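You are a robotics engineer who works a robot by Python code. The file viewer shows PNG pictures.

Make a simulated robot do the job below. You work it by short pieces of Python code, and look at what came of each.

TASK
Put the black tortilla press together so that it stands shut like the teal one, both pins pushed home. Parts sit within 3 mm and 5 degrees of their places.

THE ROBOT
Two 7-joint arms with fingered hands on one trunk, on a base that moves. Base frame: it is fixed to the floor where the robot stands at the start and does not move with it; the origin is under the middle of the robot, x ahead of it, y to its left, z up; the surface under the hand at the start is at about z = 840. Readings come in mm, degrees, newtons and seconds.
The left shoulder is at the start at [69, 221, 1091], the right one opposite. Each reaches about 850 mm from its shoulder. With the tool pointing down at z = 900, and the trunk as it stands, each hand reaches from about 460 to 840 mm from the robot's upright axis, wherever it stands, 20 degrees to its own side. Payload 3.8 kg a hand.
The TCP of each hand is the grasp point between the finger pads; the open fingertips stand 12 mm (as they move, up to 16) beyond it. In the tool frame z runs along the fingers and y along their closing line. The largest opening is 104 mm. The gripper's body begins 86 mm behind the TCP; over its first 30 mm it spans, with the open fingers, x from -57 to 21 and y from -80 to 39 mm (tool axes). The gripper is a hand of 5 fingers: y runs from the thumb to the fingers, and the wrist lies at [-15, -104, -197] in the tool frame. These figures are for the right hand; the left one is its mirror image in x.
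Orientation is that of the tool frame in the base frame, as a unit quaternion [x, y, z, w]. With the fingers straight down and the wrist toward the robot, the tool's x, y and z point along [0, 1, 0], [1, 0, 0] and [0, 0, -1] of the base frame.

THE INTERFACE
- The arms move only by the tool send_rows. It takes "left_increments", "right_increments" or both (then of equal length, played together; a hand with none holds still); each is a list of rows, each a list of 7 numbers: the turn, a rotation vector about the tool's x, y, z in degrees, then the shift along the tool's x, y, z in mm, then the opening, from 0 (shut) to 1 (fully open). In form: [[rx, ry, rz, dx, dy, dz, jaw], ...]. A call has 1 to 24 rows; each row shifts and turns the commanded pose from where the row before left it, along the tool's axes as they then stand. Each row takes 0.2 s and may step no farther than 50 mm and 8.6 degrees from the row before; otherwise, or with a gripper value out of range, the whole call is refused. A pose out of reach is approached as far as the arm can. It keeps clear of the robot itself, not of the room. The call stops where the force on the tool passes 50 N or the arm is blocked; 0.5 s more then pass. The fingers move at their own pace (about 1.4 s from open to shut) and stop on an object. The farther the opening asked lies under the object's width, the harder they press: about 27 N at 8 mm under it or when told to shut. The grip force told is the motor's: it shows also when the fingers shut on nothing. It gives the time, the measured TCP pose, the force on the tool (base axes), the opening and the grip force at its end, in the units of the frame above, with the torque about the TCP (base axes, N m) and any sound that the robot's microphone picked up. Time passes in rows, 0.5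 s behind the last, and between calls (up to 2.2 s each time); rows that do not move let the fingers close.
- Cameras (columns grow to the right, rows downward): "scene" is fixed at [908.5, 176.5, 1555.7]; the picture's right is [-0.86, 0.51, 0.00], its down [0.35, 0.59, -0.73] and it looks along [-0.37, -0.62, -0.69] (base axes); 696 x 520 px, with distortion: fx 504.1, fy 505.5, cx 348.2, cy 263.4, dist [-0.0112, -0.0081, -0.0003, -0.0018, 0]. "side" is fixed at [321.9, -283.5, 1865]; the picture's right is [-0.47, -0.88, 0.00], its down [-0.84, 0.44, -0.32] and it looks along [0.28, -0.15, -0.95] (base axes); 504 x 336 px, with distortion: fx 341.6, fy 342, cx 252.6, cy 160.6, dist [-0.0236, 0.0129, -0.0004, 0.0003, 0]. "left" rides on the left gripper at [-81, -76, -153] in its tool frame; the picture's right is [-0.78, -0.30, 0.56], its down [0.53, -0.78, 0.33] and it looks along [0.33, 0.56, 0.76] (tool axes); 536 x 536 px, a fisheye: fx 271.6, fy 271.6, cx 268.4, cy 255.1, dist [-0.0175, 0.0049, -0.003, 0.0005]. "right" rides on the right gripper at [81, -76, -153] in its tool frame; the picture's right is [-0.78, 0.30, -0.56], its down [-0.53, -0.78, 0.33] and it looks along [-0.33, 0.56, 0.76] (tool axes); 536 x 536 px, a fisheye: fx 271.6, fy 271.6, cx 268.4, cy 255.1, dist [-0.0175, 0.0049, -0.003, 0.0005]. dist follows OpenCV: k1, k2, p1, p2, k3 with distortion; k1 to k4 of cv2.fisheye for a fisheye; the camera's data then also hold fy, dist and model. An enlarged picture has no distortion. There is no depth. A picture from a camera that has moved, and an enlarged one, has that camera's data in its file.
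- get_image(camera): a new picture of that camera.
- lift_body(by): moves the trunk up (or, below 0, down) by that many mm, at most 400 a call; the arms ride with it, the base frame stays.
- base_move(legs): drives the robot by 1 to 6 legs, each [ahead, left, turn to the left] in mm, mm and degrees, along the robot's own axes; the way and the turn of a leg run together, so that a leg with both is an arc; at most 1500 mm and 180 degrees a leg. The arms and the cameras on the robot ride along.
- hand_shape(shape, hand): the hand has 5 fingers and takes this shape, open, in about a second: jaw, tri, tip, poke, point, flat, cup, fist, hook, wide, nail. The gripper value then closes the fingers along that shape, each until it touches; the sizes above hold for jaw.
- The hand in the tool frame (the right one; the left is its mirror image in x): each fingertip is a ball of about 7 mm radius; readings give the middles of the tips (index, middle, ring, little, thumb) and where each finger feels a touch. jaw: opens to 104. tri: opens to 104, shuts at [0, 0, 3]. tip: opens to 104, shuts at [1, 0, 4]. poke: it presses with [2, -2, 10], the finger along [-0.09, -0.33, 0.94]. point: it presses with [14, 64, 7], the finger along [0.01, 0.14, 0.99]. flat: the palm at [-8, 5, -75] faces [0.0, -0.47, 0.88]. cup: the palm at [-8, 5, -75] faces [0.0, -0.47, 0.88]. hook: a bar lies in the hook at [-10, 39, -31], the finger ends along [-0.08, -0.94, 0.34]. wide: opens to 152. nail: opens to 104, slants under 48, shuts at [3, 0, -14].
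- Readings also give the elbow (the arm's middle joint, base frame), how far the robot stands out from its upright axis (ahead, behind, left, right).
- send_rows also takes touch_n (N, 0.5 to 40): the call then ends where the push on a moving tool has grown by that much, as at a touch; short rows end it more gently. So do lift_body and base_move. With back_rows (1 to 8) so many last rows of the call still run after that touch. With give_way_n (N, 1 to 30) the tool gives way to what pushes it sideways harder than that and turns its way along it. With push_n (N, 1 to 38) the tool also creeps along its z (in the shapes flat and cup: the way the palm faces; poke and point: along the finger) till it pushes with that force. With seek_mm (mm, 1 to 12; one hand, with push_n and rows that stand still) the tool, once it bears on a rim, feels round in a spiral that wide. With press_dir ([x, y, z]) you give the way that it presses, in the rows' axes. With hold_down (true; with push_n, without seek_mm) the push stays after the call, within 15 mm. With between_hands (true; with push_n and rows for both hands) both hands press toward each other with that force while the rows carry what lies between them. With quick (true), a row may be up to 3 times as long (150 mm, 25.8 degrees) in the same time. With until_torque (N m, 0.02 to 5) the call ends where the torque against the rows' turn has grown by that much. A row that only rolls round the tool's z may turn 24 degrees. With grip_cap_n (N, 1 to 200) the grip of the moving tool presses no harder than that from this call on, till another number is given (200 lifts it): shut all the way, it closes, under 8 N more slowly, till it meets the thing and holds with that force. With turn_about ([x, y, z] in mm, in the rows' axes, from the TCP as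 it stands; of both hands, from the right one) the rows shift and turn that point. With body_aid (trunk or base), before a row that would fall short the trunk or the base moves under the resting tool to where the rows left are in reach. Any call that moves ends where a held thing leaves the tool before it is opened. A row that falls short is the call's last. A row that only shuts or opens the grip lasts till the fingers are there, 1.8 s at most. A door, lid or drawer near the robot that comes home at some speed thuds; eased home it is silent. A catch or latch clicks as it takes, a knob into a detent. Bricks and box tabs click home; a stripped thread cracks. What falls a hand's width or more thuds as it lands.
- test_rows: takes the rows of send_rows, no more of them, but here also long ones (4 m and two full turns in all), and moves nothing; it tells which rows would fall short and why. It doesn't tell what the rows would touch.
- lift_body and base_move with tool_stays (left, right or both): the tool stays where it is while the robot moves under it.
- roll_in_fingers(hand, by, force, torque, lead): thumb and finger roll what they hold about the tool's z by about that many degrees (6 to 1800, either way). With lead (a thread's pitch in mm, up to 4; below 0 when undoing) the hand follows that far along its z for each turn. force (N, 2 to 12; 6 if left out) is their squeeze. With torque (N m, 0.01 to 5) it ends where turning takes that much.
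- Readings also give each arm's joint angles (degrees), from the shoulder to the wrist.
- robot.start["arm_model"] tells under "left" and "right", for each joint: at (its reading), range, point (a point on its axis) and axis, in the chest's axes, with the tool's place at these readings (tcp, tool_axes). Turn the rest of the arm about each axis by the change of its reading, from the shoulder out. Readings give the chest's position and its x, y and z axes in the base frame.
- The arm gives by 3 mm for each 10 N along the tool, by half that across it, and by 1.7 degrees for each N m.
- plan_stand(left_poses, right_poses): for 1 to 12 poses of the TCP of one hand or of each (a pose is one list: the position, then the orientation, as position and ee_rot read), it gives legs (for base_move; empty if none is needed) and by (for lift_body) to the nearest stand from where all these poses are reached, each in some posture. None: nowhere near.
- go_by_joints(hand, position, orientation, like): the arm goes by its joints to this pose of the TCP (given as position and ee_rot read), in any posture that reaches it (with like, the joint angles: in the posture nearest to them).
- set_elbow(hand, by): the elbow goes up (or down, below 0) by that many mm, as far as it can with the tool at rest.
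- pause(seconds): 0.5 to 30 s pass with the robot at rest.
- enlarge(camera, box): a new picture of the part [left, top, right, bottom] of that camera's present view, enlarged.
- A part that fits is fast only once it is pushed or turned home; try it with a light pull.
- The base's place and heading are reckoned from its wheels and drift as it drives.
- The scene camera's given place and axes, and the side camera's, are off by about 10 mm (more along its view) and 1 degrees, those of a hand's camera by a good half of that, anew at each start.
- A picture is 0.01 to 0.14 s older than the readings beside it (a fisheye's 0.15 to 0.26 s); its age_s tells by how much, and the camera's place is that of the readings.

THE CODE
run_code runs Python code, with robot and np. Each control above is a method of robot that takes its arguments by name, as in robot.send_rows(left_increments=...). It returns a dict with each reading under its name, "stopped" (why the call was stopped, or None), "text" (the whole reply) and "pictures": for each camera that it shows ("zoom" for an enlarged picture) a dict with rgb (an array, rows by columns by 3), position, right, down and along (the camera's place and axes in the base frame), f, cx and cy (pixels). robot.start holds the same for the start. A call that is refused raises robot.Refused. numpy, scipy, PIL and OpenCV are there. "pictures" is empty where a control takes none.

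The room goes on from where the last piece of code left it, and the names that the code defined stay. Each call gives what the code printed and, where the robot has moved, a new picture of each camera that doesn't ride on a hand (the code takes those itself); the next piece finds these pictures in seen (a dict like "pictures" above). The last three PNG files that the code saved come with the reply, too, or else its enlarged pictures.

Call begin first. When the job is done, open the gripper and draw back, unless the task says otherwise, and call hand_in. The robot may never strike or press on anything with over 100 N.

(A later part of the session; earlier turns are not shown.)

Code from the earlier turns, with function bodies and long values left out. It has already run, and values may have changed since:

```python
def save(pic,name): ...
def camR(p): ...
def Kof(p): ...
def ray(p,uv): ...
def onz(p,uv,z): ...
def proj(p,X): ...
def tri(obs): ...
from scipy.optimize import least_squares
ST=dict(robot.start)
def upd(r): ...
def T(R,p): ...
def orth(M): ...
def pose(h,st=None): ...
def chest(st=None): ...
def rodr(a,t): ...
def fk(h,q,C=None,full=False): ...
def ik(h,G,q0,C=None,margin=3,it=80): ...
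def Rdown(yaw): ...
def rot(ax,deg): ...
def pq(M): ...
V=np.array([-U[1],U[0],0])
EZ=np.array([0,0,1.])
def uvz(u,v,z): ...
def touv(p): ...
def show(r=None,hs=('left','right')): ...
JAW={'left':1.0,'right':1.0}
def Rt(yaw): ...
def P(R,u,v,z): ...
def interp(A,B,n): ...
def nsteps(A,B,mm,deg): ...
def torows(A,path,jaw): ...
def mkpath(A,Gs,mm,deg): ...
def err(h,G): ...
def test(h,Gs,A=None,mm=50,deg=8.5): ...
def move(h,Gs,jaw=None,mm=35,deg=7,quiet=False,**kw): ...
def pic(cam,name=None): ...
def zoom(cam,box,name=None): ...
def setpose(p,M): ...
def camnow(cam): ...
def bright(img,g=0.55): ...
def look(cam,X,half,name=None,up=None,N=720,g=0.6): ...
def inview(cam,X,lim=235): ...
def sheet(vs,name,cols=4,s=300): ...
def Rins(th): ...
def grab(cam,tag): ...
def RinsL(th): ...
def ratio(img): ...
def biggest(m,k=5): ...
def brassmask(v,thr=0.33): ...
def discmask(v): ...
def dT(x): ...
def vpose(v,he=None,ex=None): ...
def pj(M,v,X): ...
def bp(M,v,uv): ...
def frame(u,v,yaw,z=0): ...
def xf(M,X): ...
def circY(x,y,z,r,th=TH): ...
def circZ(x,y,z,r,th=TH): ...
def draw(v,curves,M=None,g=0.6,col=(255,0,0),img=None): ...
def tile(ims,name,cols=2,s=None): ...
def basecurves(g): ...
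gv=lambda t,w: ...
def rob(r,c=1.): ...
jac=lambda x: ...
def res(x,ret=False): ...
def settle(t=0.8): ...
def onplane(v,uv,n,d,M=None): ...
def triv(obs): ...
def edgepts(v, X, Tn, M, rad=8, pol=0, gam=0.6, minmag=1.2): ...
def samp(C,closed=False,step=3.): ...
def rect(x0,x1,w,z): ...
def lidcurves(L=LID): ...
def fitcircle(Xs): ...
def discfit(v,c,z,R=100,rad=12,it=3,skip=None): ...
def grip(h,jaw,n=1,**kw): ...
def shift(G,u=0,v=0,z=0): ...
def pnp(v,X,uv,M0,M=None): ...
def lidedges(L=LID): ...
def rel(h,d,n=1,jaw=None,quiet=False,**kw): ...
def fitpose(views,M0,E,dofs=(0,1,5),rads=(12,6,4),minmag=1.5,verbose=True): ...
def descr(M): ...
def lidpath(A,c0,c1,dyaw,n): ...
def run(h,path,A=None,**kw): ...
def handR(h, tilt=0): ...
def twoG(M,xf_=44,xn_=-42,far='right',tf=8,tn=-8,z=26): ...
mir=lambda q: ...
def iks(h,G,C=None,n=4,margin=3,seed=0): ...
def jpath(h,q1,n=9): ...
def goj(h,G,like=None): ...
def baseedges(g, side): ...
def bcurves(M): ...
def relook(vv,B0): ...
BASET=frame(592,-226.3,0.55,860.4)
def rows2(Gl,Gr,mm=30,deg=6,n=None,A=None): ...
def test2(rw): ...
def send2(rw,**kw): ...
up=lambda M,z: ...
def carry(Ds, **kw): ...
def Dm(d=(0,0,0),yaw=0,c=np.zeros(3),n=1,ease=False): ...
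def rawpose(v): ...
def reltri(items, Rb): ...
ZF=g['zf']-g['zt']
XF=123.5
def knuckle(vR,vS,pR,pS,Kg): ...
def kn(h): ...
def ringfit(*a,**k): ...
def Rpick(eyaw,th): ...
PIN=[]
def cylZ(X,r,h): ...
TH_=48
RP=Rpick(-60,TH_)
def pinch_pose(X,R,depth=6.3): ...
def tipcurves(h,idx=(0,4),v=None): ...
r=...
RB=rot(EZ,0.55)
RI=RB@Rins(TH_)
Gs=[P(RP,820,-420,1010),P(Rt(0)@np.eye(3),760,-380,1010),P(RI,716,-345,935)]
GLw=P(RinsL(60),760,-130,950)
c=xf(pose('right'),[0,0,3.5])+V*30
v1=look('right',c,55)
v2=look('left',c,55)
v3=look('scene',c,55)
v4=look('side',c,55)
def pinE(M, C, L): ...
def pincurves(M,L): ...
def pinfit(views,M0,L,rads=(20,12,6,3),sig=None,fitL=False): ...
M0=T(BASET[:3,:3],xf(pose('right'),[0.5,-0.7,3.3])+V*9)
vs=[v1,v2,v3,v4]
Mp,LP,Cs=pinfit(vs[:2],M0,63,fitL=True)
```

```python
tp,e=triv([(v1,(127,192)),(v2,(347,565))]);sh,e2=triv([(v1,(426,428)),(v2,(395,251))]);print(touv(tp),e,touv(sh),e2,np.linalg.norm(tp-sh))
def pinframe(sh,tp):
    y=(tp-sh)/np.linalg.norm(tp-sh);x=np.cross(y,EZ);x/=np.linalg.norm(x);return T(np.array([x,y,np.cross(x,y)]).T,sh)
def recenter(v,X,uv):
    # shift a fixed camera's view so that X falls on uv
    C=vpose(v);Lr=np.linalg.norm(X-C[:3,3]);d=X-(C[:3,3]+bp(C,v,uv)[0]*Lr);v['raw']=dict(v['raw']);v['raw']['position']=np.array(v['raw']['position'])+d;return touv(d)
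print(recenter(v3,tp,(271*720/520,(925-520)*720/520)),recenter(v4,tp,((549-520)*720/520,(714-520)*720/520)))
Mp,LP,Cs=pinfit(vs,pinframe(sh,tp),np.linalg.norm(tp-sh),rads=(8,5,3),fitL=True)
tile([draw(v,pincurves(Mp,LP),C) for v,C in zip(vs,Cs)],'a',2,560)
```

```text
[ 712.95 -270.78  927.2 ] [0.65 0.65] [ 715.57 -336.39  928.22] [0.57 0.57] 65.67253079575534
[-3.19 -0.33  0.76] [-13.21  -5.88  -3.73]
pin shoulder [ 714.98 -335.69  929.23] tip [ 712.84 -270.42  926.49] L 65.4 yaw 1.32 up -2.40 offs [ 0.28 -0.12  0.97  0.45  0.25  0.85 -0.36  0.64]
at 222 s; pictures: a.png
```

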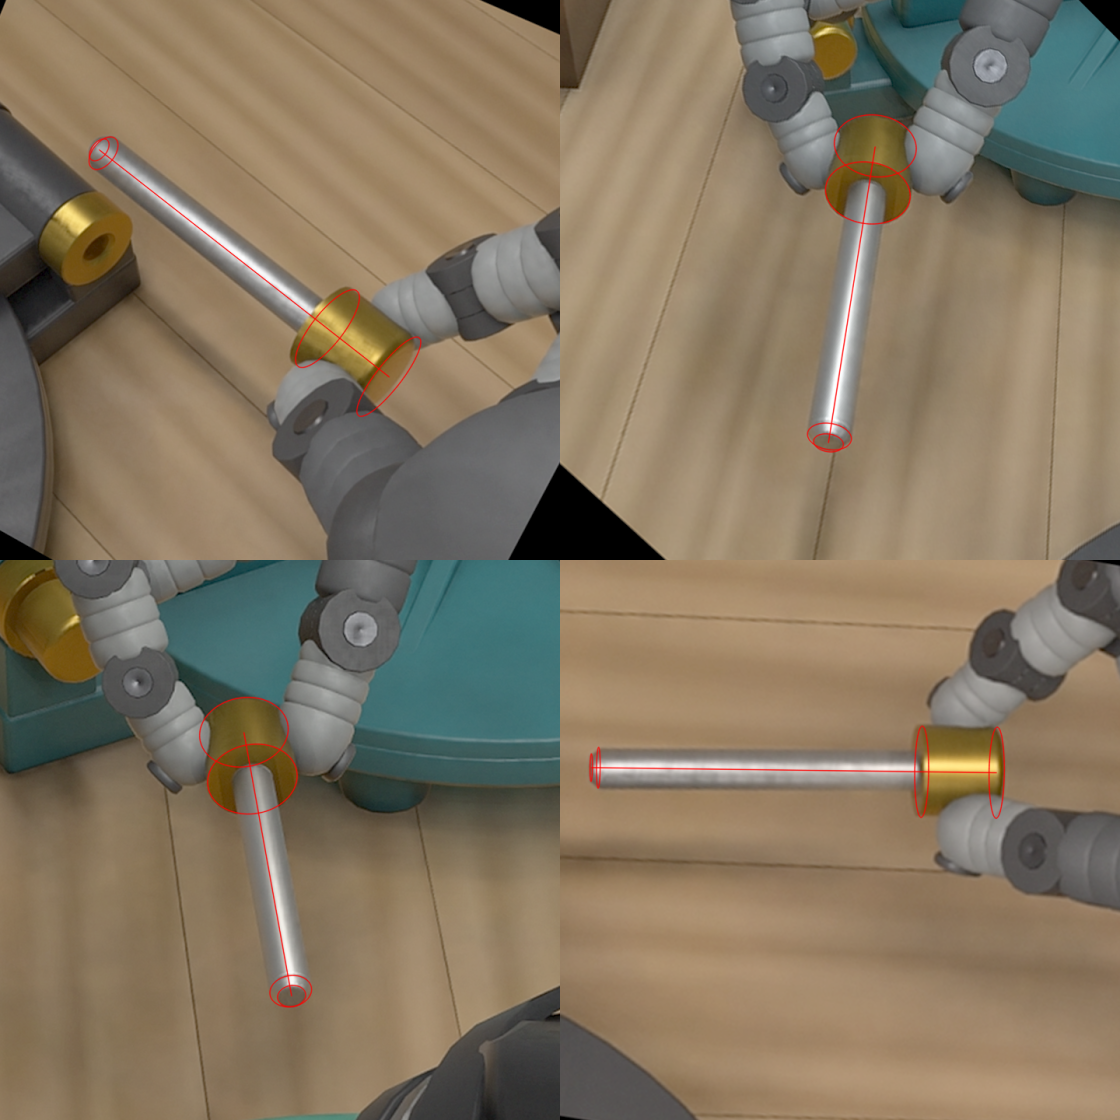

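```python
M1=pinframe(Mp[:3,3]+uvz(0,1.3,1.2),xf(Mp,[0,LP,0]))
Mp,LP,Cs=pinfit(vs,M1,64.2,rads=(6,4,3),fitL=True)
tile([draw(v,pincurves(Mp,LP),C)[100:620,100:620] for v,C in zip(vs,Cs)],'a',2)
```

```text
pin shoulder [ 714.82 -334.76  929.95] tip [ 712.73 -270.31  926.48] L 64.6 yaw 1.30 up -3.08 offs [ 0.27 -0.18  1.04  0.56  0.42  0.88 -0.47  0.62]
at 222 s; pictures: a.png
```

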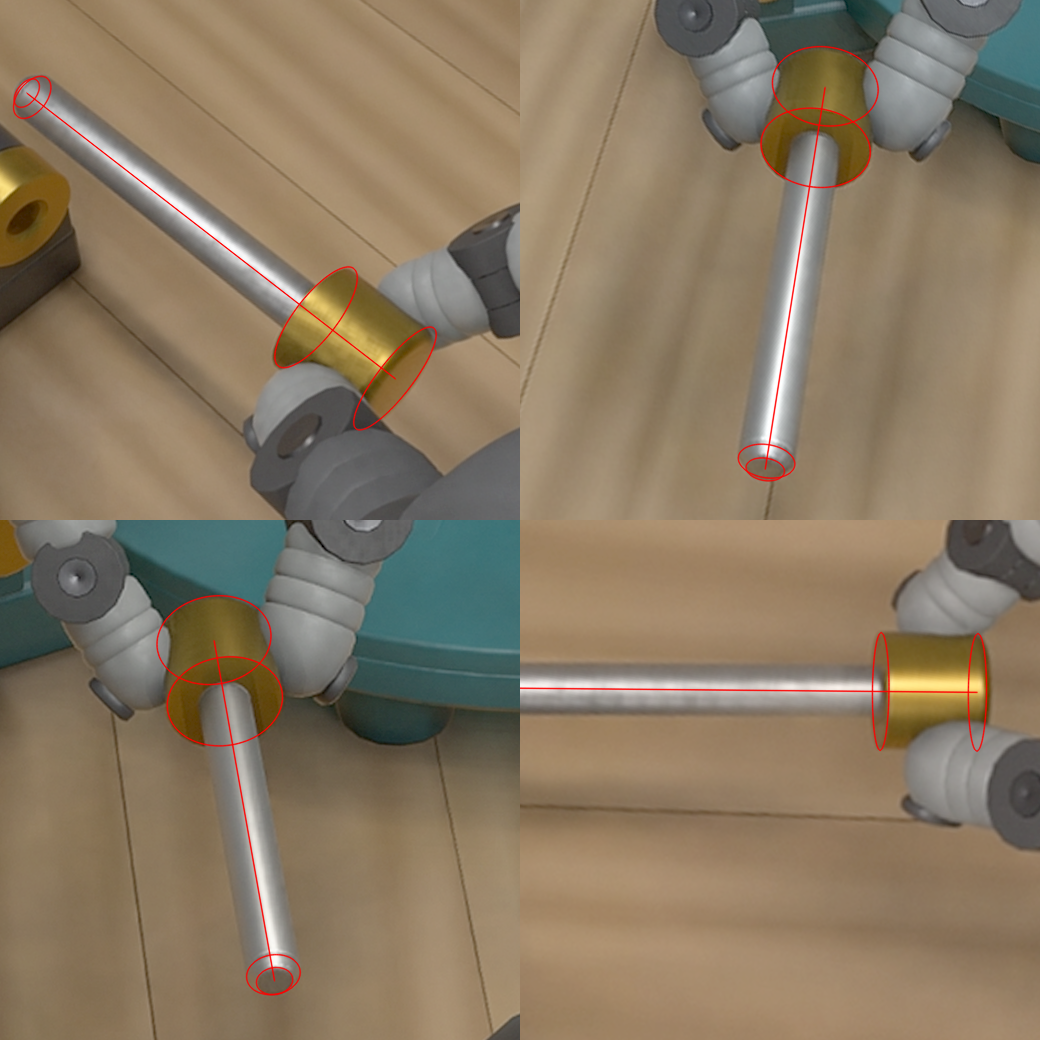

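```python
PINT=np.linalg.inv(pose('right'))@Mp;print(PINT)
def pin_goal(X,Z_,yface,gap,L):
    return BASET@T(np.eye(3),[X,yface-gap-L,Z_])@np.linalg.inv(PINT)
G=pin_goal(XF,ZF,-31.5,6,LP)
move('right',up(G,25),mm=10)
r=move('right',G,mm=3,touch_n=2.5);settle();show()
def ringE(M,C,x,z,y0,y1,R=11.9,hole=5.5):
    # a ring on the axis (x,z), from y0 to y1, in frame M, as camera C sees it
    c=xf(np.linalg.inv(M),C[:3,3])-[x,0,z];a=np.arctan2(c[2],c[0]);rho=np.hypot(c[0],c[2]);E=[]
    yv,yh=(y0,y1) if c[1]<y0 else (y1,y0);w=np.arccos(R/rho)
    for sg in(1,-1): b=a+sg*w;E.append(samp([[x+R*np.cos(b),y0+1,z+R*np.sin(b)],[x+R*np.cos(b),y1-1,z+R*np.sin(b)]],False,.8))
    E.append(samp(circY(x,yh,z,R-.2,np.linspace(a-w,a+w,24)),False,1));E.append(samp(circY(x,yv,z,R-.2,np.linspace(a-w,a+w,24)),False,1))
    if hole: E.append(samp(circY(x,yv,z,hole,np.linspace(0,2*np.pi,25)),False,1))
    return np.vstack([e[0] for e in E]),np.vstack([e[1] for e in E])
def anchor(v,rings,rads=(16,8,4,3),M=None):
    M=BASET if M is None else M;C0=vpose(v);C=C0.copy()
    Es=[ringE(M,C,*r) for r in rings];X=xf(M,np.vstack([e[0] for e in Es]));Tn=np.vstack([e[1] for e in Es])@M[:3,:3].T
    for rad in rads:
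        q,n,ok=edgepts(v,X,Tn,C,rad,minmag=1.0)
        o=least_squares(lambda p:((pj(C,v,X[ok]-C[:3,:2]@p)-q[ok])*n[ok]).sum(1),np.zeros(2),loss='cauchy',f_scale=rad/4);C[:3,3]+=C[:3,:2]@o.x
    d=C[:3,3]-C0[:3,3];v['shift']=v.get('shift',0)+d;return touv(d)
_vpose=vpose
def vpose(v,*a,**k):
    M=_vpose(v,*a,**k)
    if 'shift' in v: M[:3,3]+=v['shift']
    return M
FIXOFF={'scene':uvz(-3,-.5,.9),'side':uvz(-13.2,-5.9,-3.7)}
def views_at(c,half,cams=('right','left','scene','side')):
    out=[]
    for cam in cams:
        v=look(cam,c-FIXOFF.get(cam,0),half)
        if cam in FIXOFF: v['shift']=FIXOFF[cam].copy()
        out.append(v)
    return out
vs=views_at(xf(BASET,[XF,-66,ZF]),58)
Mg=pose('right')@PINT
ring=[(XF,ZF,-31.5,-21.5)]
def ringcurves(rings): return [xf(BASET,c) for x,z,y0,y1,*_ in rings for c in(circY(x,y0,z,11.9),circY(x,y1,z,11.9),circY(x,y0,z,5.5))]
for v in vs: print(v['cam'],anchor(v,ring))
tile([draw(v,pincurves(Mg,LP)+ringcurves(ring)) for v in vs],'a',2,600)
```

```text
[[ 0.02  0.71  0.71  6.95]
 [ 1.   -0.03 -0.    0.19]
 [ 0.02  0.71 -0.71 10.06]
 [ 0.    0.    0.    1.  ]]
right uvz [ 717.93 -338.33  900.2 ] F [-0.4, 0.9, -1.0] Tq [-0.02, -0.01, 0.01] w 8.6 g 26.9 q [ 64  70 -58 106  92 -36  42]
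right_touch [[0.6, 8.3, 4.2], None, None, None, [0.1, -8.8, 3.1]]
   err [-1.83 -0.88 -2.12] 0.08
right uvz [ 715.45 -339.4   871.2 ] F [-0.2, -0.9, -0.1] Tq [-0.01, 0.03, 0.0] w 8.6 g 27.2 q [ 62  69 -58 105  92 -33  39]
right_touch [[1.4, 7.9, 4.1], None, None, None, [0.1, -9.5, 2.8]]
   err [0.65 0.19 1.88] 0.3
left uvz [ 761.31 -128.23  951.  ] F [0.0, -0.4, 0.1] Tq [0.04, 0.01, -0.01] w 35.5 g 0.1 q [ 116   40 -104   98   76  -42   78]
right uvz [ 715.41 -339.3   871.4 ] F [0.4, 0.0, -1.2] Tq [0.0, -0.02, 0.0] w 8.6 g 27.0 q [ 62  69 -58 105  92 -33  39]
right [ 1.72 -0.59  0.47]
left [ 0.8   0.17 -0.01]
scene [-0.74 -0.55  0.7 ]
side [0.85 0.01 0.28]
at 227 s; pictures: scene, side, a.png
```

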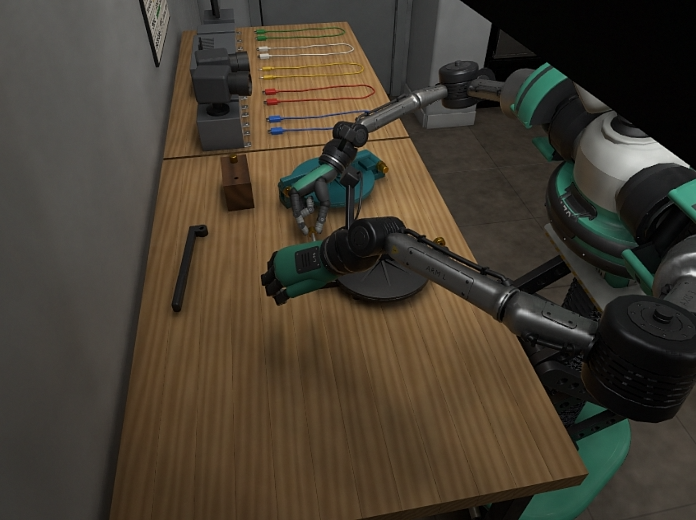

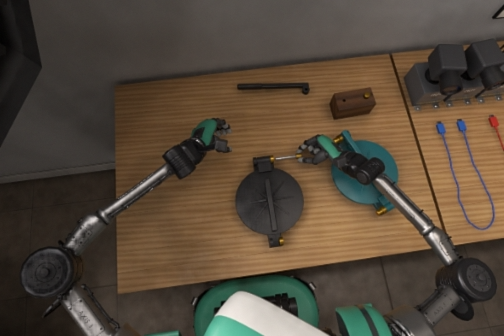

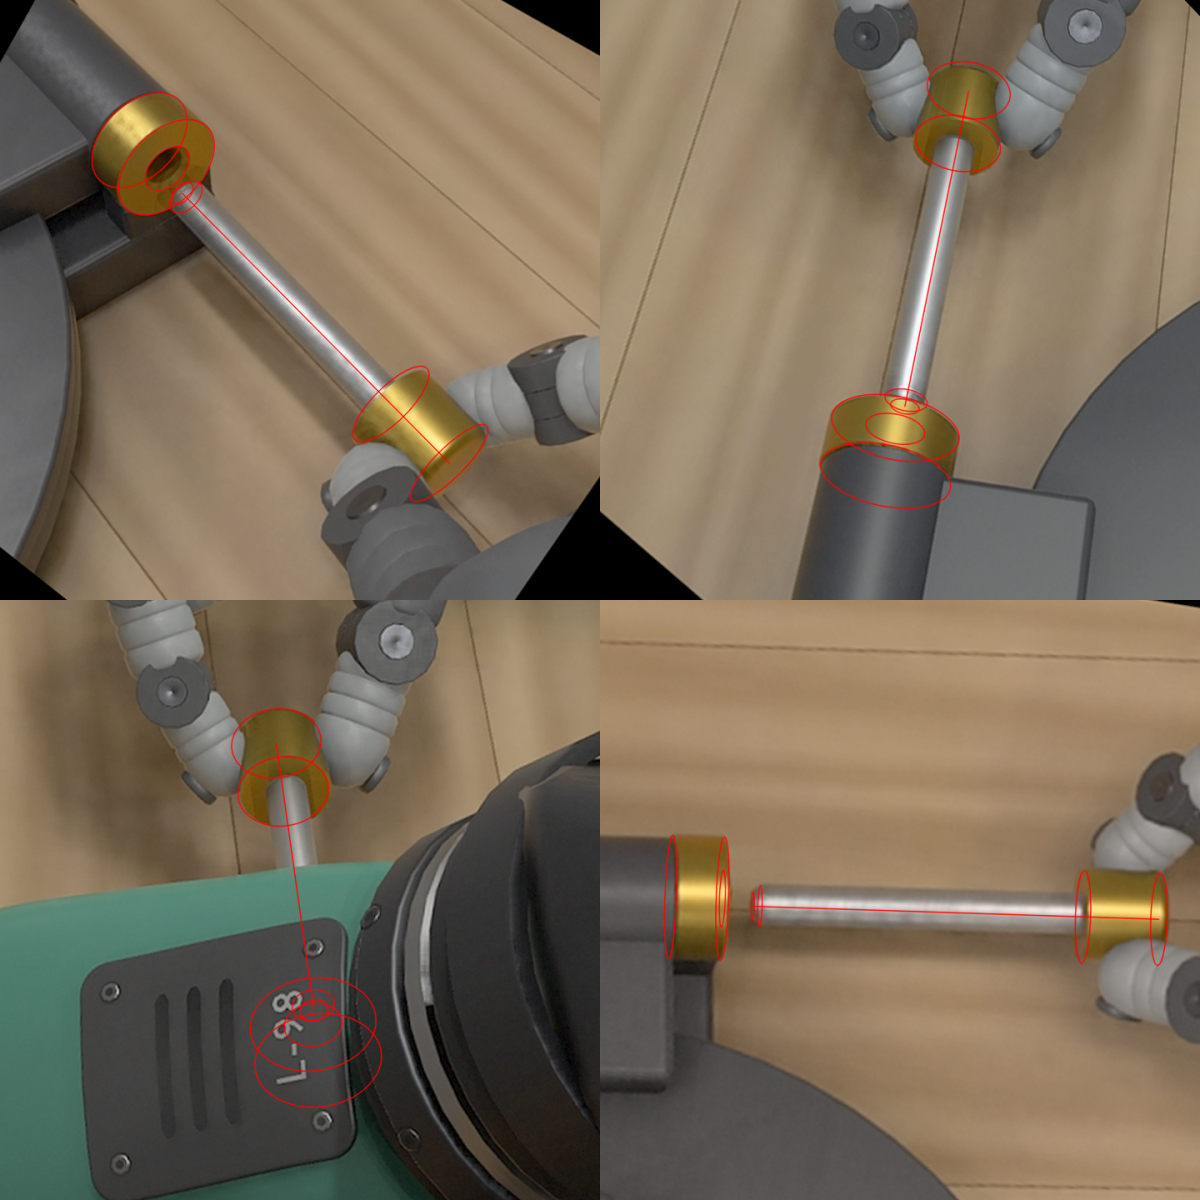

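```python
def pinrel(M,L,X,Z_,yface):
    Bi=np.linalg.inv(BASET);t=xf(Bi,xf(M,[0,L,0]))-[X,yface,Z_];s=xf(Bi,M[:3,3])-[X,yface,Z_];print('tip rel',t,'shoulder rel',s);return t,s
v3_=[vs[0],vs[1],vs[3]]
Mp,_,Cs=pinfit(v3_,Mg,LP,rads=(8,5,3),sig=[.1,.1,.2]);pinrel(Mp,LP,XF,ZF,-31.5)
tile([draw(v,pincurves(Mp,LP)+ringcurves(ring),C) for v,C in zip(v3_,Cs)],'a',3,520)
```

```text
pin shoulder [ 716.41 -327.53  867.8 ] tip [ 715.58 -262.96  868.33] L 64.6 yaw 0.19 up 0.47 offs [ 0.16 -0.05  0.07 -0.01 -0.35  0.33]
tip rel [-0.28 -6.34 -2.54] shoulder rel [ -0.07 -70.92  -3.07]
at 227 s; pictures: a.png
```

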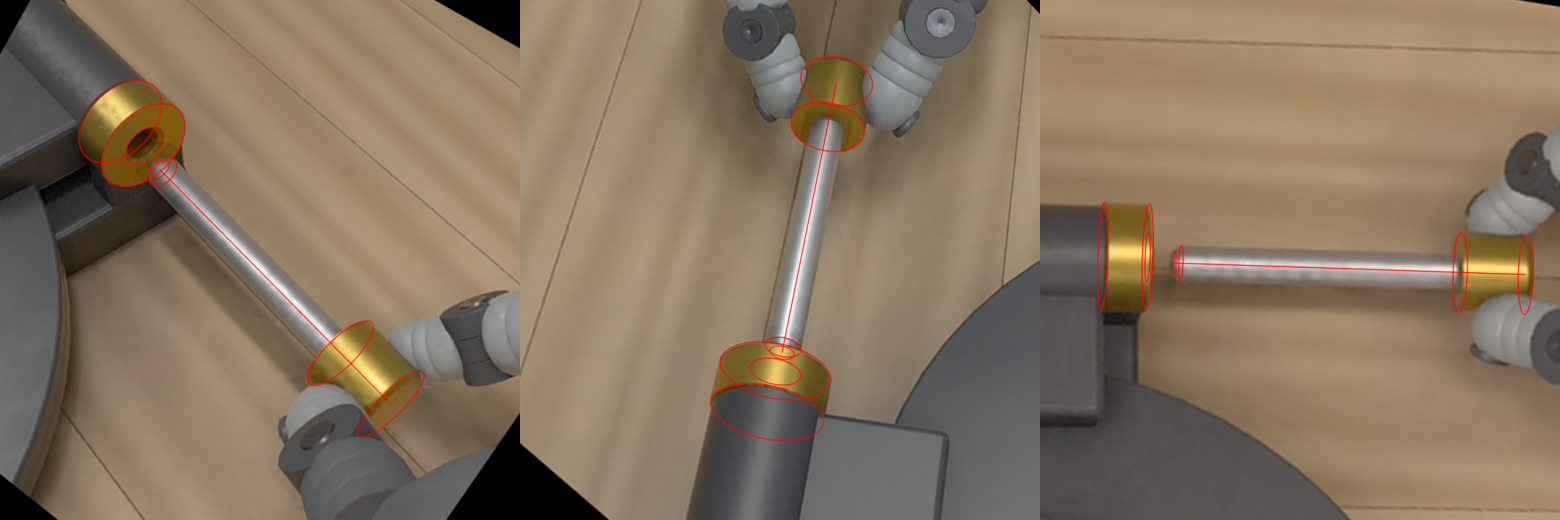

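```python
def relB(h,d,n=1,**kw): return rel(h,touv(BASET[:3,:3]@np.array(d,float)),n,**kw)
relB('right',(0.1,3.5,2.7),4);settle()
def measure(Mg,X,Z_,yface,L,ring,cams=('right','left','side'),yc=-35,half=58,rads=(12,8,5,3)):
    vs=views_at(xf(BASET,[X,yface+yc,Z_]),half,cams)
    for v in vs: anchor(v,ring)
    Mp,_,Cs=pinfit(vs,Mg,L,rads=rads,sig=[{'right':.1,'left':.1,'side':.2,'scene':.2}[c] for c in cams]);t,s=pinrel(Mp,L,X,Z_,yface)
    tile([draw(v,pincurves(Mp,L)+ringcurves(ring),C) for v,C in zip(vs,Cs)],'a',len(cams),500);return Mp,t,s,vs
Mg=Mp.copy();Mg[:3,3]+=BASET[:3,:3]@[0.1,3.5,2.7]
Mp,t,s,vs=measure(Mg,XF,ZF,-31.5,LP,ring)
```

```text
right uvz [ 715.83 -335.93  873.8 ] F [0.2, -0.7, -0.4] Tq [0.0, 0.01, 0.02] w 8.6 g 27.5 q [ 62  69 -58 105  91 -33  40]
right_touch [[1.0, 8.1, 3.6], None, None, None, [0.1, -9.1, 2.6]]
pin shoulder [ 715.93 -324.77  870.87] tip [ 715.11 -260.2   871.87] L 64.6 yaw 0.18 up 0.89 offs [ 0.2  -0.08  0.12  0.02 -0.35  0.33]
tip rel [-0.73 -3.58  1.  ] shoulder rel [ -0.52 -68.15   0.  ]
at 229 s; pictures: scene, side, a.png
```

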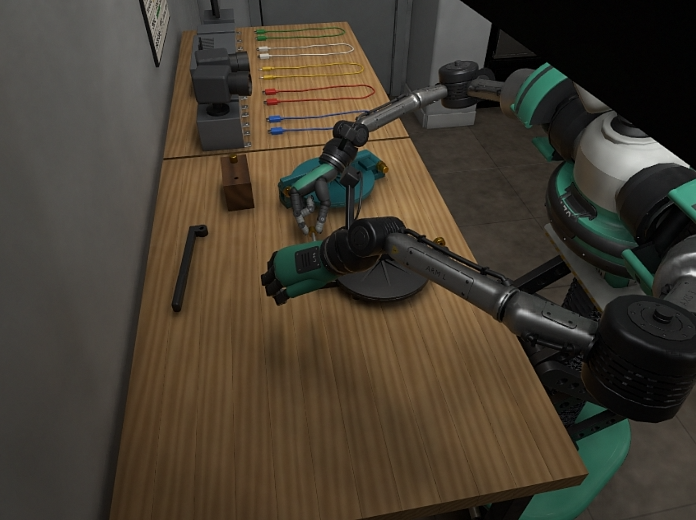

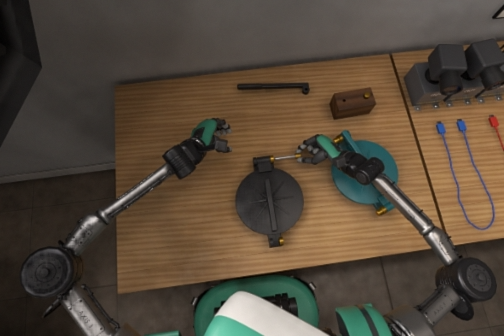

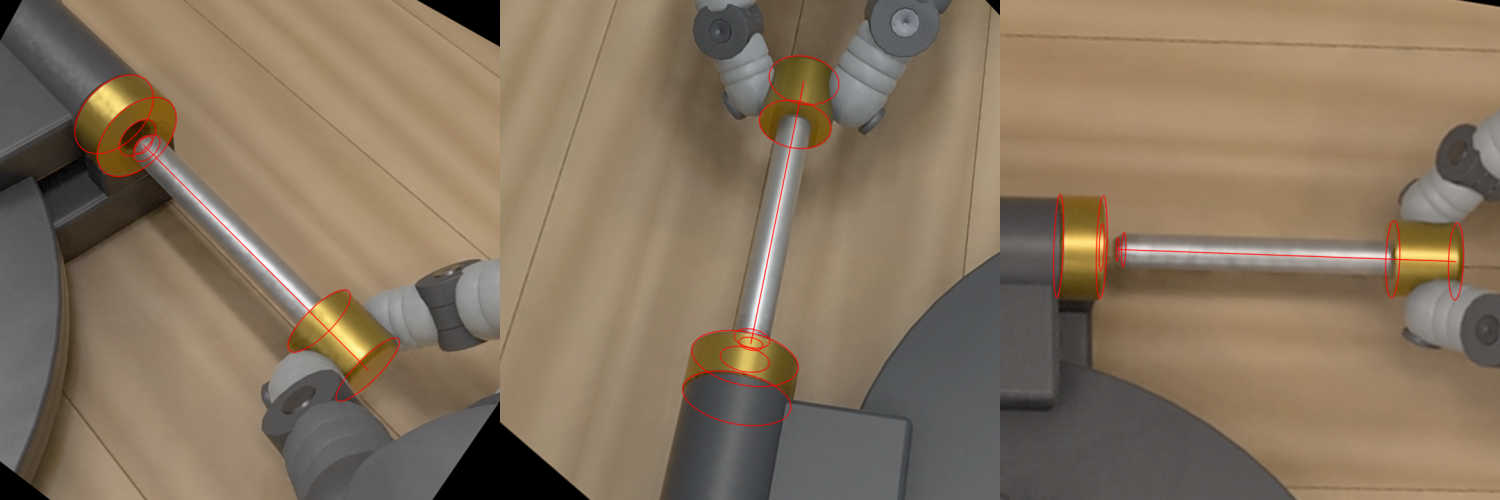

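```python
relB('right',(0.5,1,-0.4),2,quiet=True)
p0=pose('right')[:3,3].copy()
def FB(h): return BASET[:3,:3].T@np.array(ST[h+'_contact_force'])
for k in range(4):
    r=relB('right',(0,7,0),7,touch_n=4,quiet=True);print(r['stopped'],BASET[:3,:3].T@(pose('right')[:3,3]-p0),FB('right'),r['right_torque'])
    if r['stopped']: break
settle();print(FB('right'))
vs=views_at(xf(BASET,[XF,-45,ZF]),58,('right','left','side'))
for v in vs: print(anchor(v,ring))
tile([draw(v,ringcurves(ring)) for v in vs],'a',3,500)
```

```text
None [ 1.09  7.35 -1.8 ] [-0.19 -0.07 -0.8 ] [-0.01, -0.01, 0.0]
None [ 0.69 13.82 -1.3 ] [-0.22  0.02 -0.3 ] [-0.03, -0.02, -0.01]
None [ 0.51 21.44  0.5 ] [-1.63  0.35 -0.7 ] [-0.04, -0.01, 0.03]
None [ 1.66 27.75  0.1 ] [-0.08 -1.21 -1.6 ] [0.0, 0.02, -0.01]
[ 0.69 -1.56 -1.  ]
[ 1.11 -0.79  0.11]
[ 0.81  0.19 -0.01]
[0.7  0.02 0.23]
at 237 s; pictures: scene, side, a.png
```

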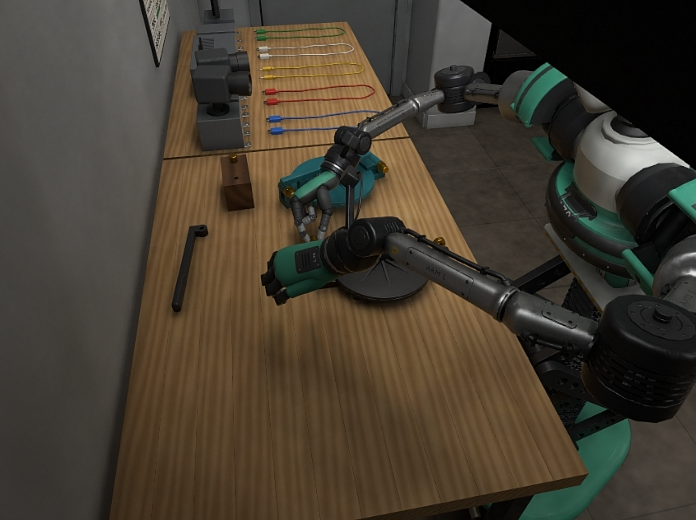

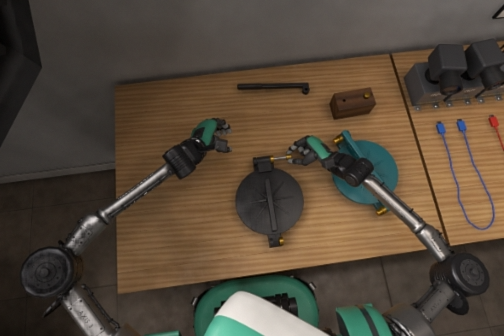

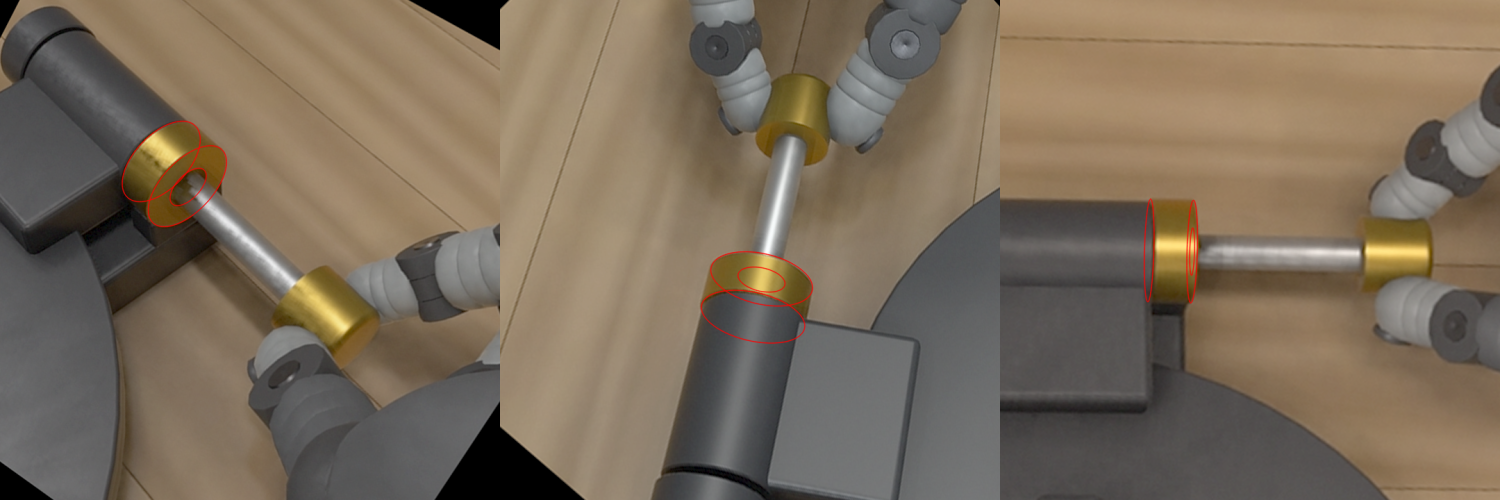

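```python
for k in range(6):
    r=relB('right',(0,7,0),7,touch_n=4,quiet=True);print(r['stopped'],BASET[:3,:3].T@(pose('right')[:3,3]-p0),FB('right'),r['right_torque'],[k for k in r if k not in robot.start])
    if r['stopped']: break
r=settle();print(FB('right'))
vs=views_at(xf(BASET,[XF,-15,ZF]),50,('right','left','side'))
for v in vs: print(anchor(v,ring))
tile([bright(v['rgb']) for v in vs],'a',3,500)
```

```text
stopped in row 6 (right hand): the force on the tool changed by as much as was asked; the commanded pose now lies on the row's line, as far along as the tool got [ 1.54 31.23 -0.2 ] [ 0.26 -1.83 -0.9 ] [-0.05, 0.02, -0.01] ['right_touch', "right joints allow a turn about the tool's z of", 'stopped in row 6 (right hand)']
[-1.3  -0.81  0.  ]
[1.23 0.25 0.72]
[ 0.58 -0.54  0.33]
[0.77 0.05 0.25]
at 240 s; pictures: scene, side, a.png
```

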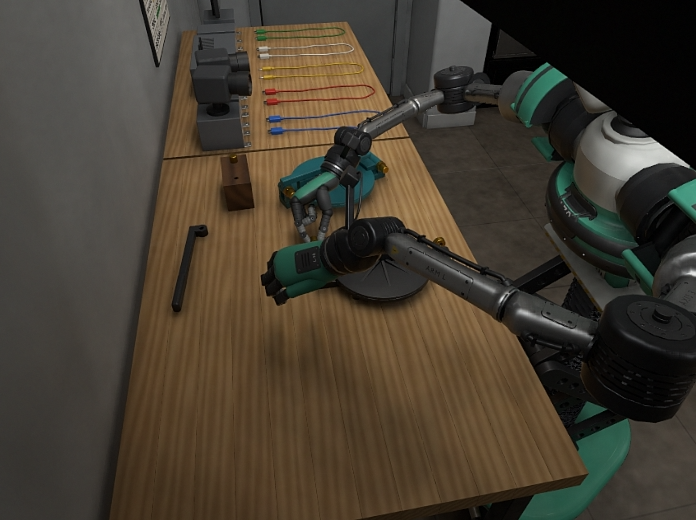

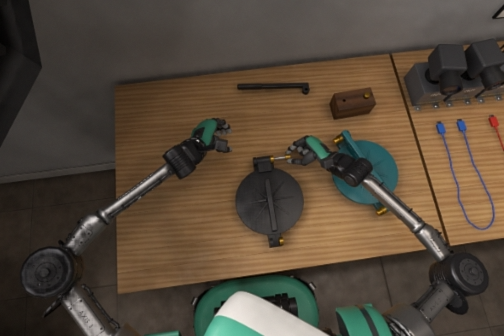

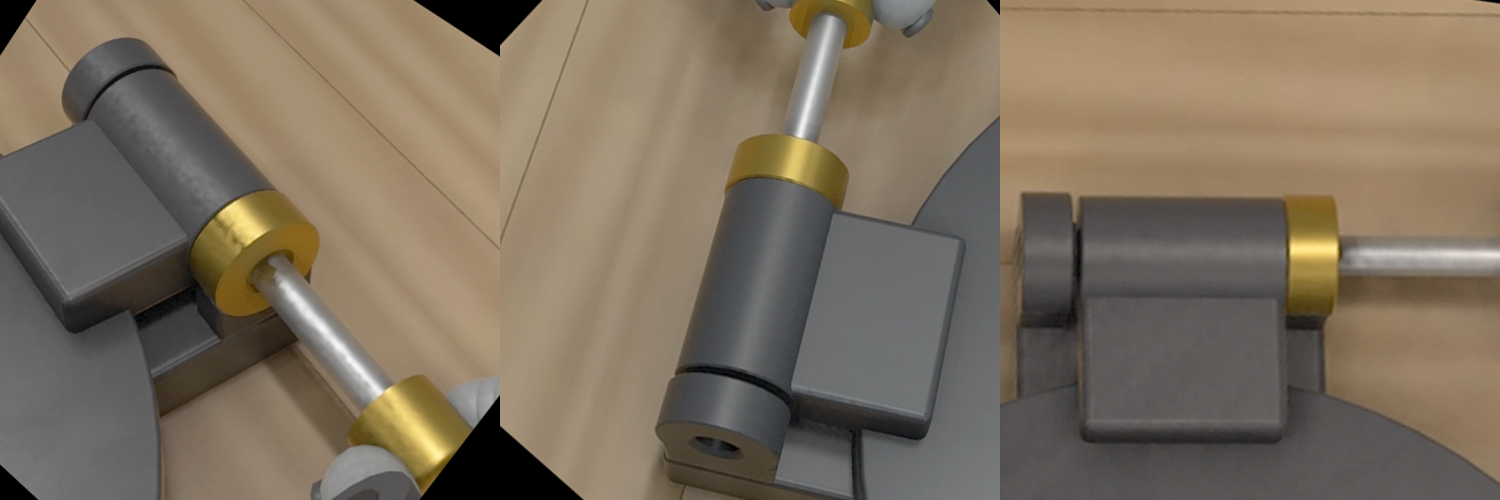

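```python
move('left',shift(pose('left'),v=30,z=10))
r=upd(robot.hand_shape(shape='poke',hand='left'));print(r['left_fingertips'],r['left_width']);JAW['left']=1.0
r=grip('left',1.0,2)
RBr=RB@rot(EZ,18)@RinsL(50)
tipL=np.array([-2,-2,10.])-7*np.array([0.09,-0.33,0.94])
print('finger dir',touv(RBr@[0.09,-0.33,0.94]),tipL)
def brace_pose(X,Y,Z_): return T(RBr,xf(BASET,[X,Y,Z_])-RBr@tipL)
Gs=[brace_pose(XF,31.5+7+30,50),brace_pose(XF,31.5+7+14,15)]
if test('left',Gs+[brace_pose(XF,31.5+7,-3)]):
    move('left',Gs,mm=15)
    r=move('left',brace_pose(XF,31.5+7+8,-3),mm=4,touch_n=3);settle()
    vs=views_at(xf(BASET,[XF,35,0]),50,('left','scene','side'));tile([bright(v['rgb']) for v in vs],'a',3,500)
```

```text
left uvz [ 759.66 -100.35  961.9 ] F [0.7, -0.5, 0.5] Tq [-0.03, 0.01, 0.02] w 35.5 g 0.0 q [ 116   45 -103   99   79  -43   73]
right_touch [[1.6, 7.5, 4.4], None, None, None, [0.8, -9.1, 3.3]]
   err [ 2.25  3.32 -1.6 ] 0.0
[[-1.8, 4.6, 5.1], [9.9, -4.3, -45.3], [24.8, -6.8, -52.4], [39.0, -8.1, -56.3], [-11.4, 1.1, -37.6]] 0.2
left uvz [761.24 -98.35 960.5 ] F [-0.4, -0.8, 0.7] Tq [-0.01, 0.02, 0.01] w 0.2 g 0.1 q [ 116   45 -103   99   79  -43   73]
right_touch [[0.8, 7.8, 4.3], None, None, None, [0.4, -9.9, 2.9]]
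   tips [[-2.0, 1.3, 3.5], [8.7, -3.5, -47.4], [24.8, -6.4, -54.7], [37.6, -7.6, -61.4], [-7.4, -2.7, -40.6]]
finger dir [-0.14 -0.61 -0.78] [-2.63  0.31  3.42]
left 5 rows: every row is in reach
left uvz [ 712.62 -169.85  875.7 ] F [0.4, -0.1, -0.3] Tq [-0.04, -0.02, -0.01] w 0.2 g 0.0 q [ 104   38 -105  113   34  -53  132]
right_touch [[0.3, 7.5, 3.6], None, None, None, [0.8, -9.6, 3.1]]
   err [0.73 1.12 0.63] 0.13
left uvz [ 713.74 -174.13  858.7 ] F [0.2, 0.2, 1.0] Tq [-0.04, 0.02, -0.02] w 0.2 g 0.1 q [ 101   37 -105  112   31  -53  133]
right_touch [[1.6, 7.9, 4.5], None, None, None, [1.8, -9.6, 2.8]]
   err [-0.33 -0.59 -0.37] 0.13
at 247 s; pictures: scene, side, a.png
```

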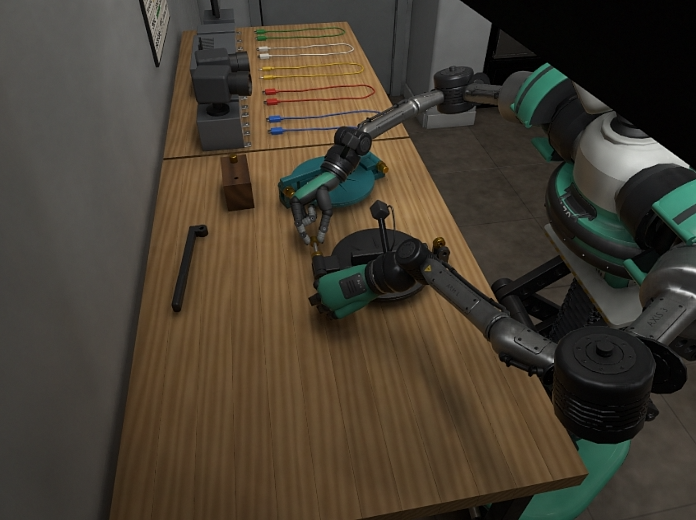

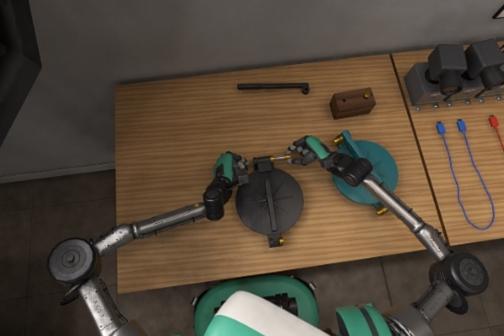

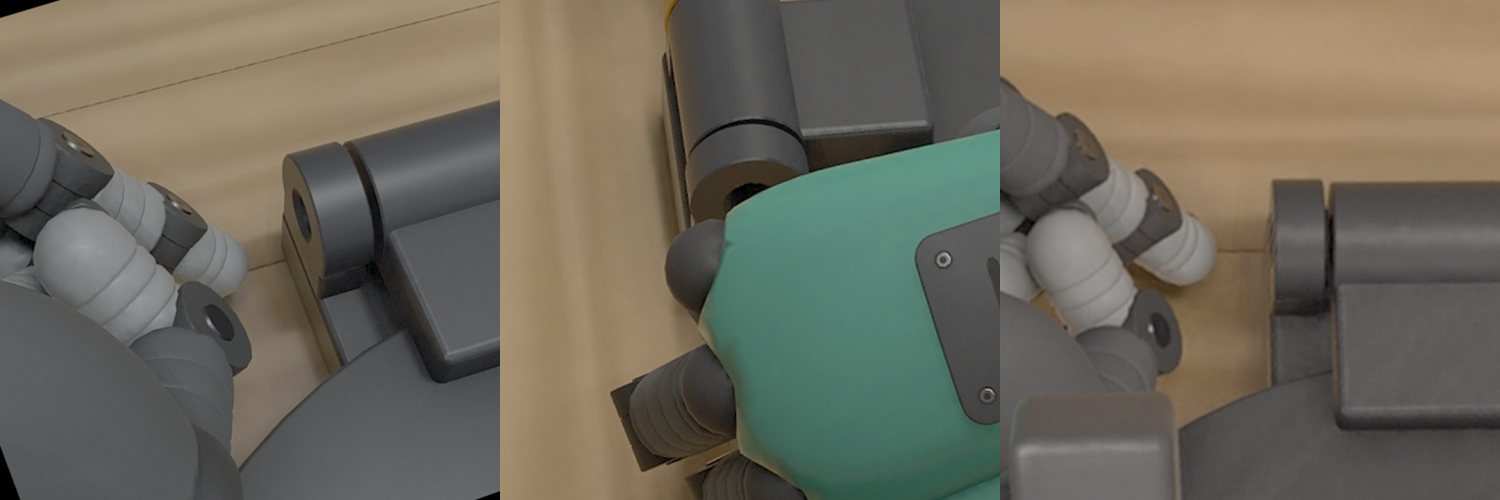

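```python
r=relB('left',(0,-14,0),14,touch_n=2.5);print(r.get('left_touch'))
relB('left',(0,-0.7,0),1,quiet=True);settle(0.5);print('L',FB('left'))
for k in range(6):
    r=relB('right',(0,7,0),7,touch_n=9,quiet=True);print(r['stopped'],BASET[:3,:3].T@(pose('right')[:3,3]-p0),FB('right'),FB('left'),r['right_touch'][0],[(k,r[k]) for k in r if 'sound' in k or 'hear' in k])
    if r['stopped']: break
r=settle();print(FB('right'),FB('left'))
vs=views_at(xf(BASET,[XF,-15,ZF]),55,('right','left','side'))
tile([bright(v['rgb']) for v in vs],'a',3,500)
```

```text
STOPPED: stopped in row 14 (left hand): the force on the tool changed by as much as was asked; the commanded pose now lies on the row's line, as far along as the tool got
left uvz [ 715.12 -185.49  858.4 ] F [0.8, 1.9, -0.8] Tq [0.01, -0.03, -0.02] w 0.2 g 0.1 q [ 100   35 -104  110   31  -54  133]
left_touch [[-5.7, -1.2, 7.1], None, None, None, None]
right_touch [[1.4, 7.5, 3.8], None, None, None, [1.0, -9.3, 3.1]]
[[-5.7, -1.2, 7.1], None, None, None, None]
L [-0.2  1.1 -0.8]
None [ 1.74 34.4   1.  ] [-0.67 -4.2  -0.9 ] [ 1.01  3.58 -1.  ] [1.7, 8.1, 3.4] []
None [ 0.65 37.3   0.  ] [ -1.15 -10.04   0.5 ] [0.52 4.04 0.5 ] [1.1, 8.2, 4.3] []
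None [ 2.63 44.56 -0.3 ] [ -1.51 -10.5    0.  ] [1.03 6.37 0.4 ] [0.8, 8.2, 3.3] []
None [ 2.32 52.77 -1.4 ] [-1.93 -9.37 -0.2 ] [0.38 6.12 0.  ] [0.8, 8.0, 4.2] []
None [ 2.14 59.54 -0.4 ] [ -2.66 -11.14  -0.4 ] [ 0.82  5.22 -0.1 ] [0.6, 8.2, 3.8] []
None [ 2.37 66.89  0.1 ] [-1.16 -8.87  0.2 ] [-2.13  4.54  1.  ] [0.8, 6.1, 4.4] []
[-1.8  -9.43  0.2 ] [-1.23  4.99  1.1 ]
at 263 s; pictures: scene, side, a.png
```

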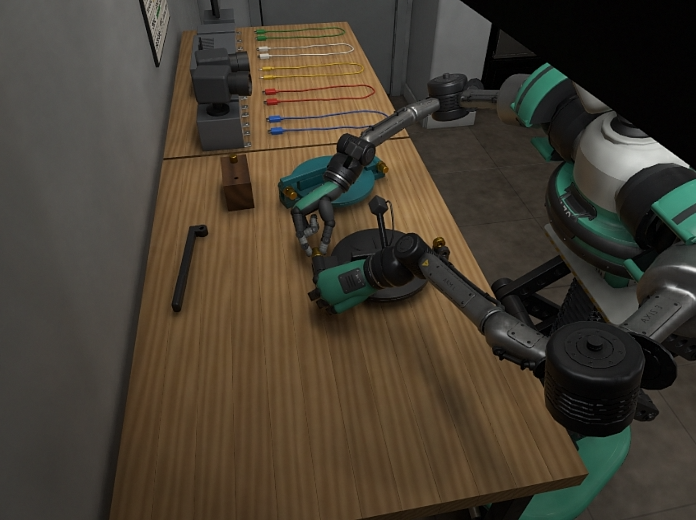

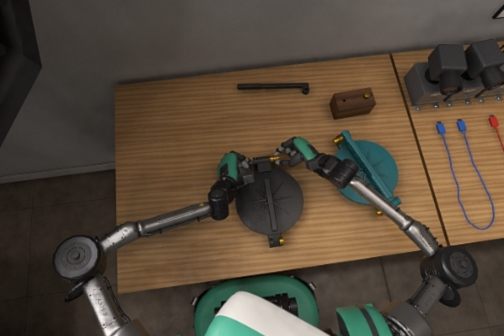

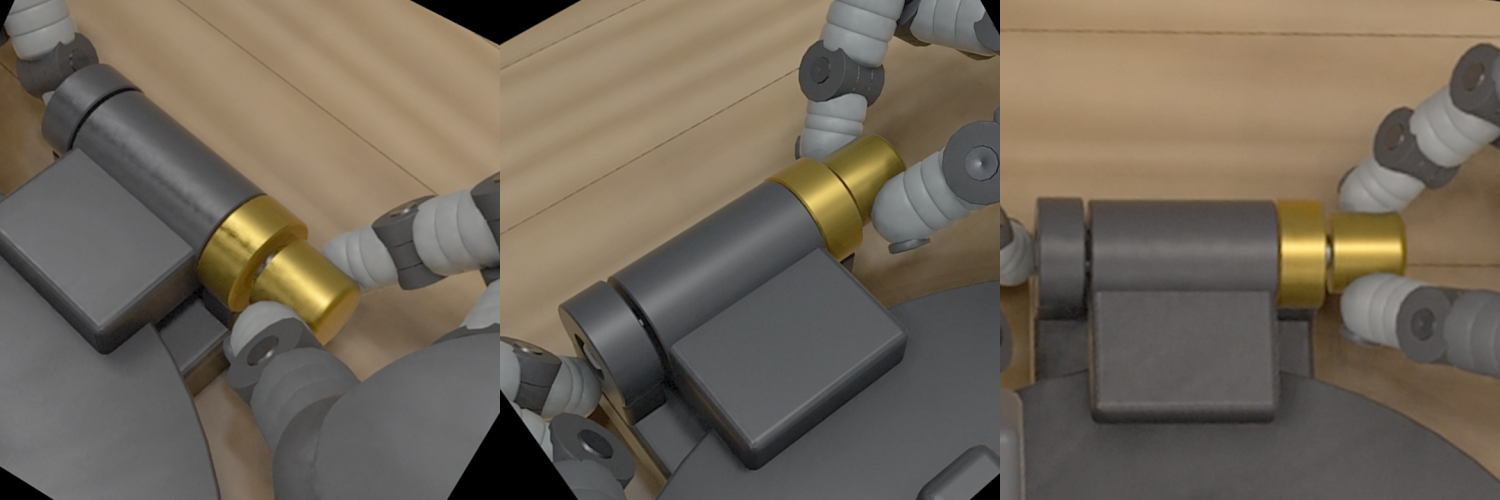

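```python
r=relB('right',(0,6,0),8,touch_n=3.5,quiet=True);print(r['stopped'],BASET[:3,:3].T@(pose('right')[:3,3]-p0),FB('right'),FB('left'),r['right_touch'],[(k,r[k]) for k in r if k not in robot.start and 'touch' not in k])
r=settle();print(FB('right'),FB('left'))
vs=views_at(xf(BASET,[XF,-10,ZF]),50,('right','left','side'))
tile([bright(v['rgb']) for v in vs],'a',3,500)
```

```text
stopped in row 5 (right hand): the force on the tool changed by as much as was asked; the commanded pose now lies on the row's line, as far along as the tool got [ 2.68 67.22 -0.9 ] [-2.54 -4.05 -0.9 ] [-1.01  1.55  0.1 ] [[0.9, 7.0, 3.8], None, None, None, [1.0, -9.5, 3.9]] [("right joints allow a turn about the tool's z of", [150.0, -10.0]), ('heard', 'snap'), ('stopped in row 5 (right hand)', "the force on the tool changed by as much as was asked; the commanded pose now lies on the row's line, as far along as the tool got")]
[-1.38 -4.58  0.  ] [0.34 1.09 0.7 ]
at 265 s; pictures: scene, side, a.png
```

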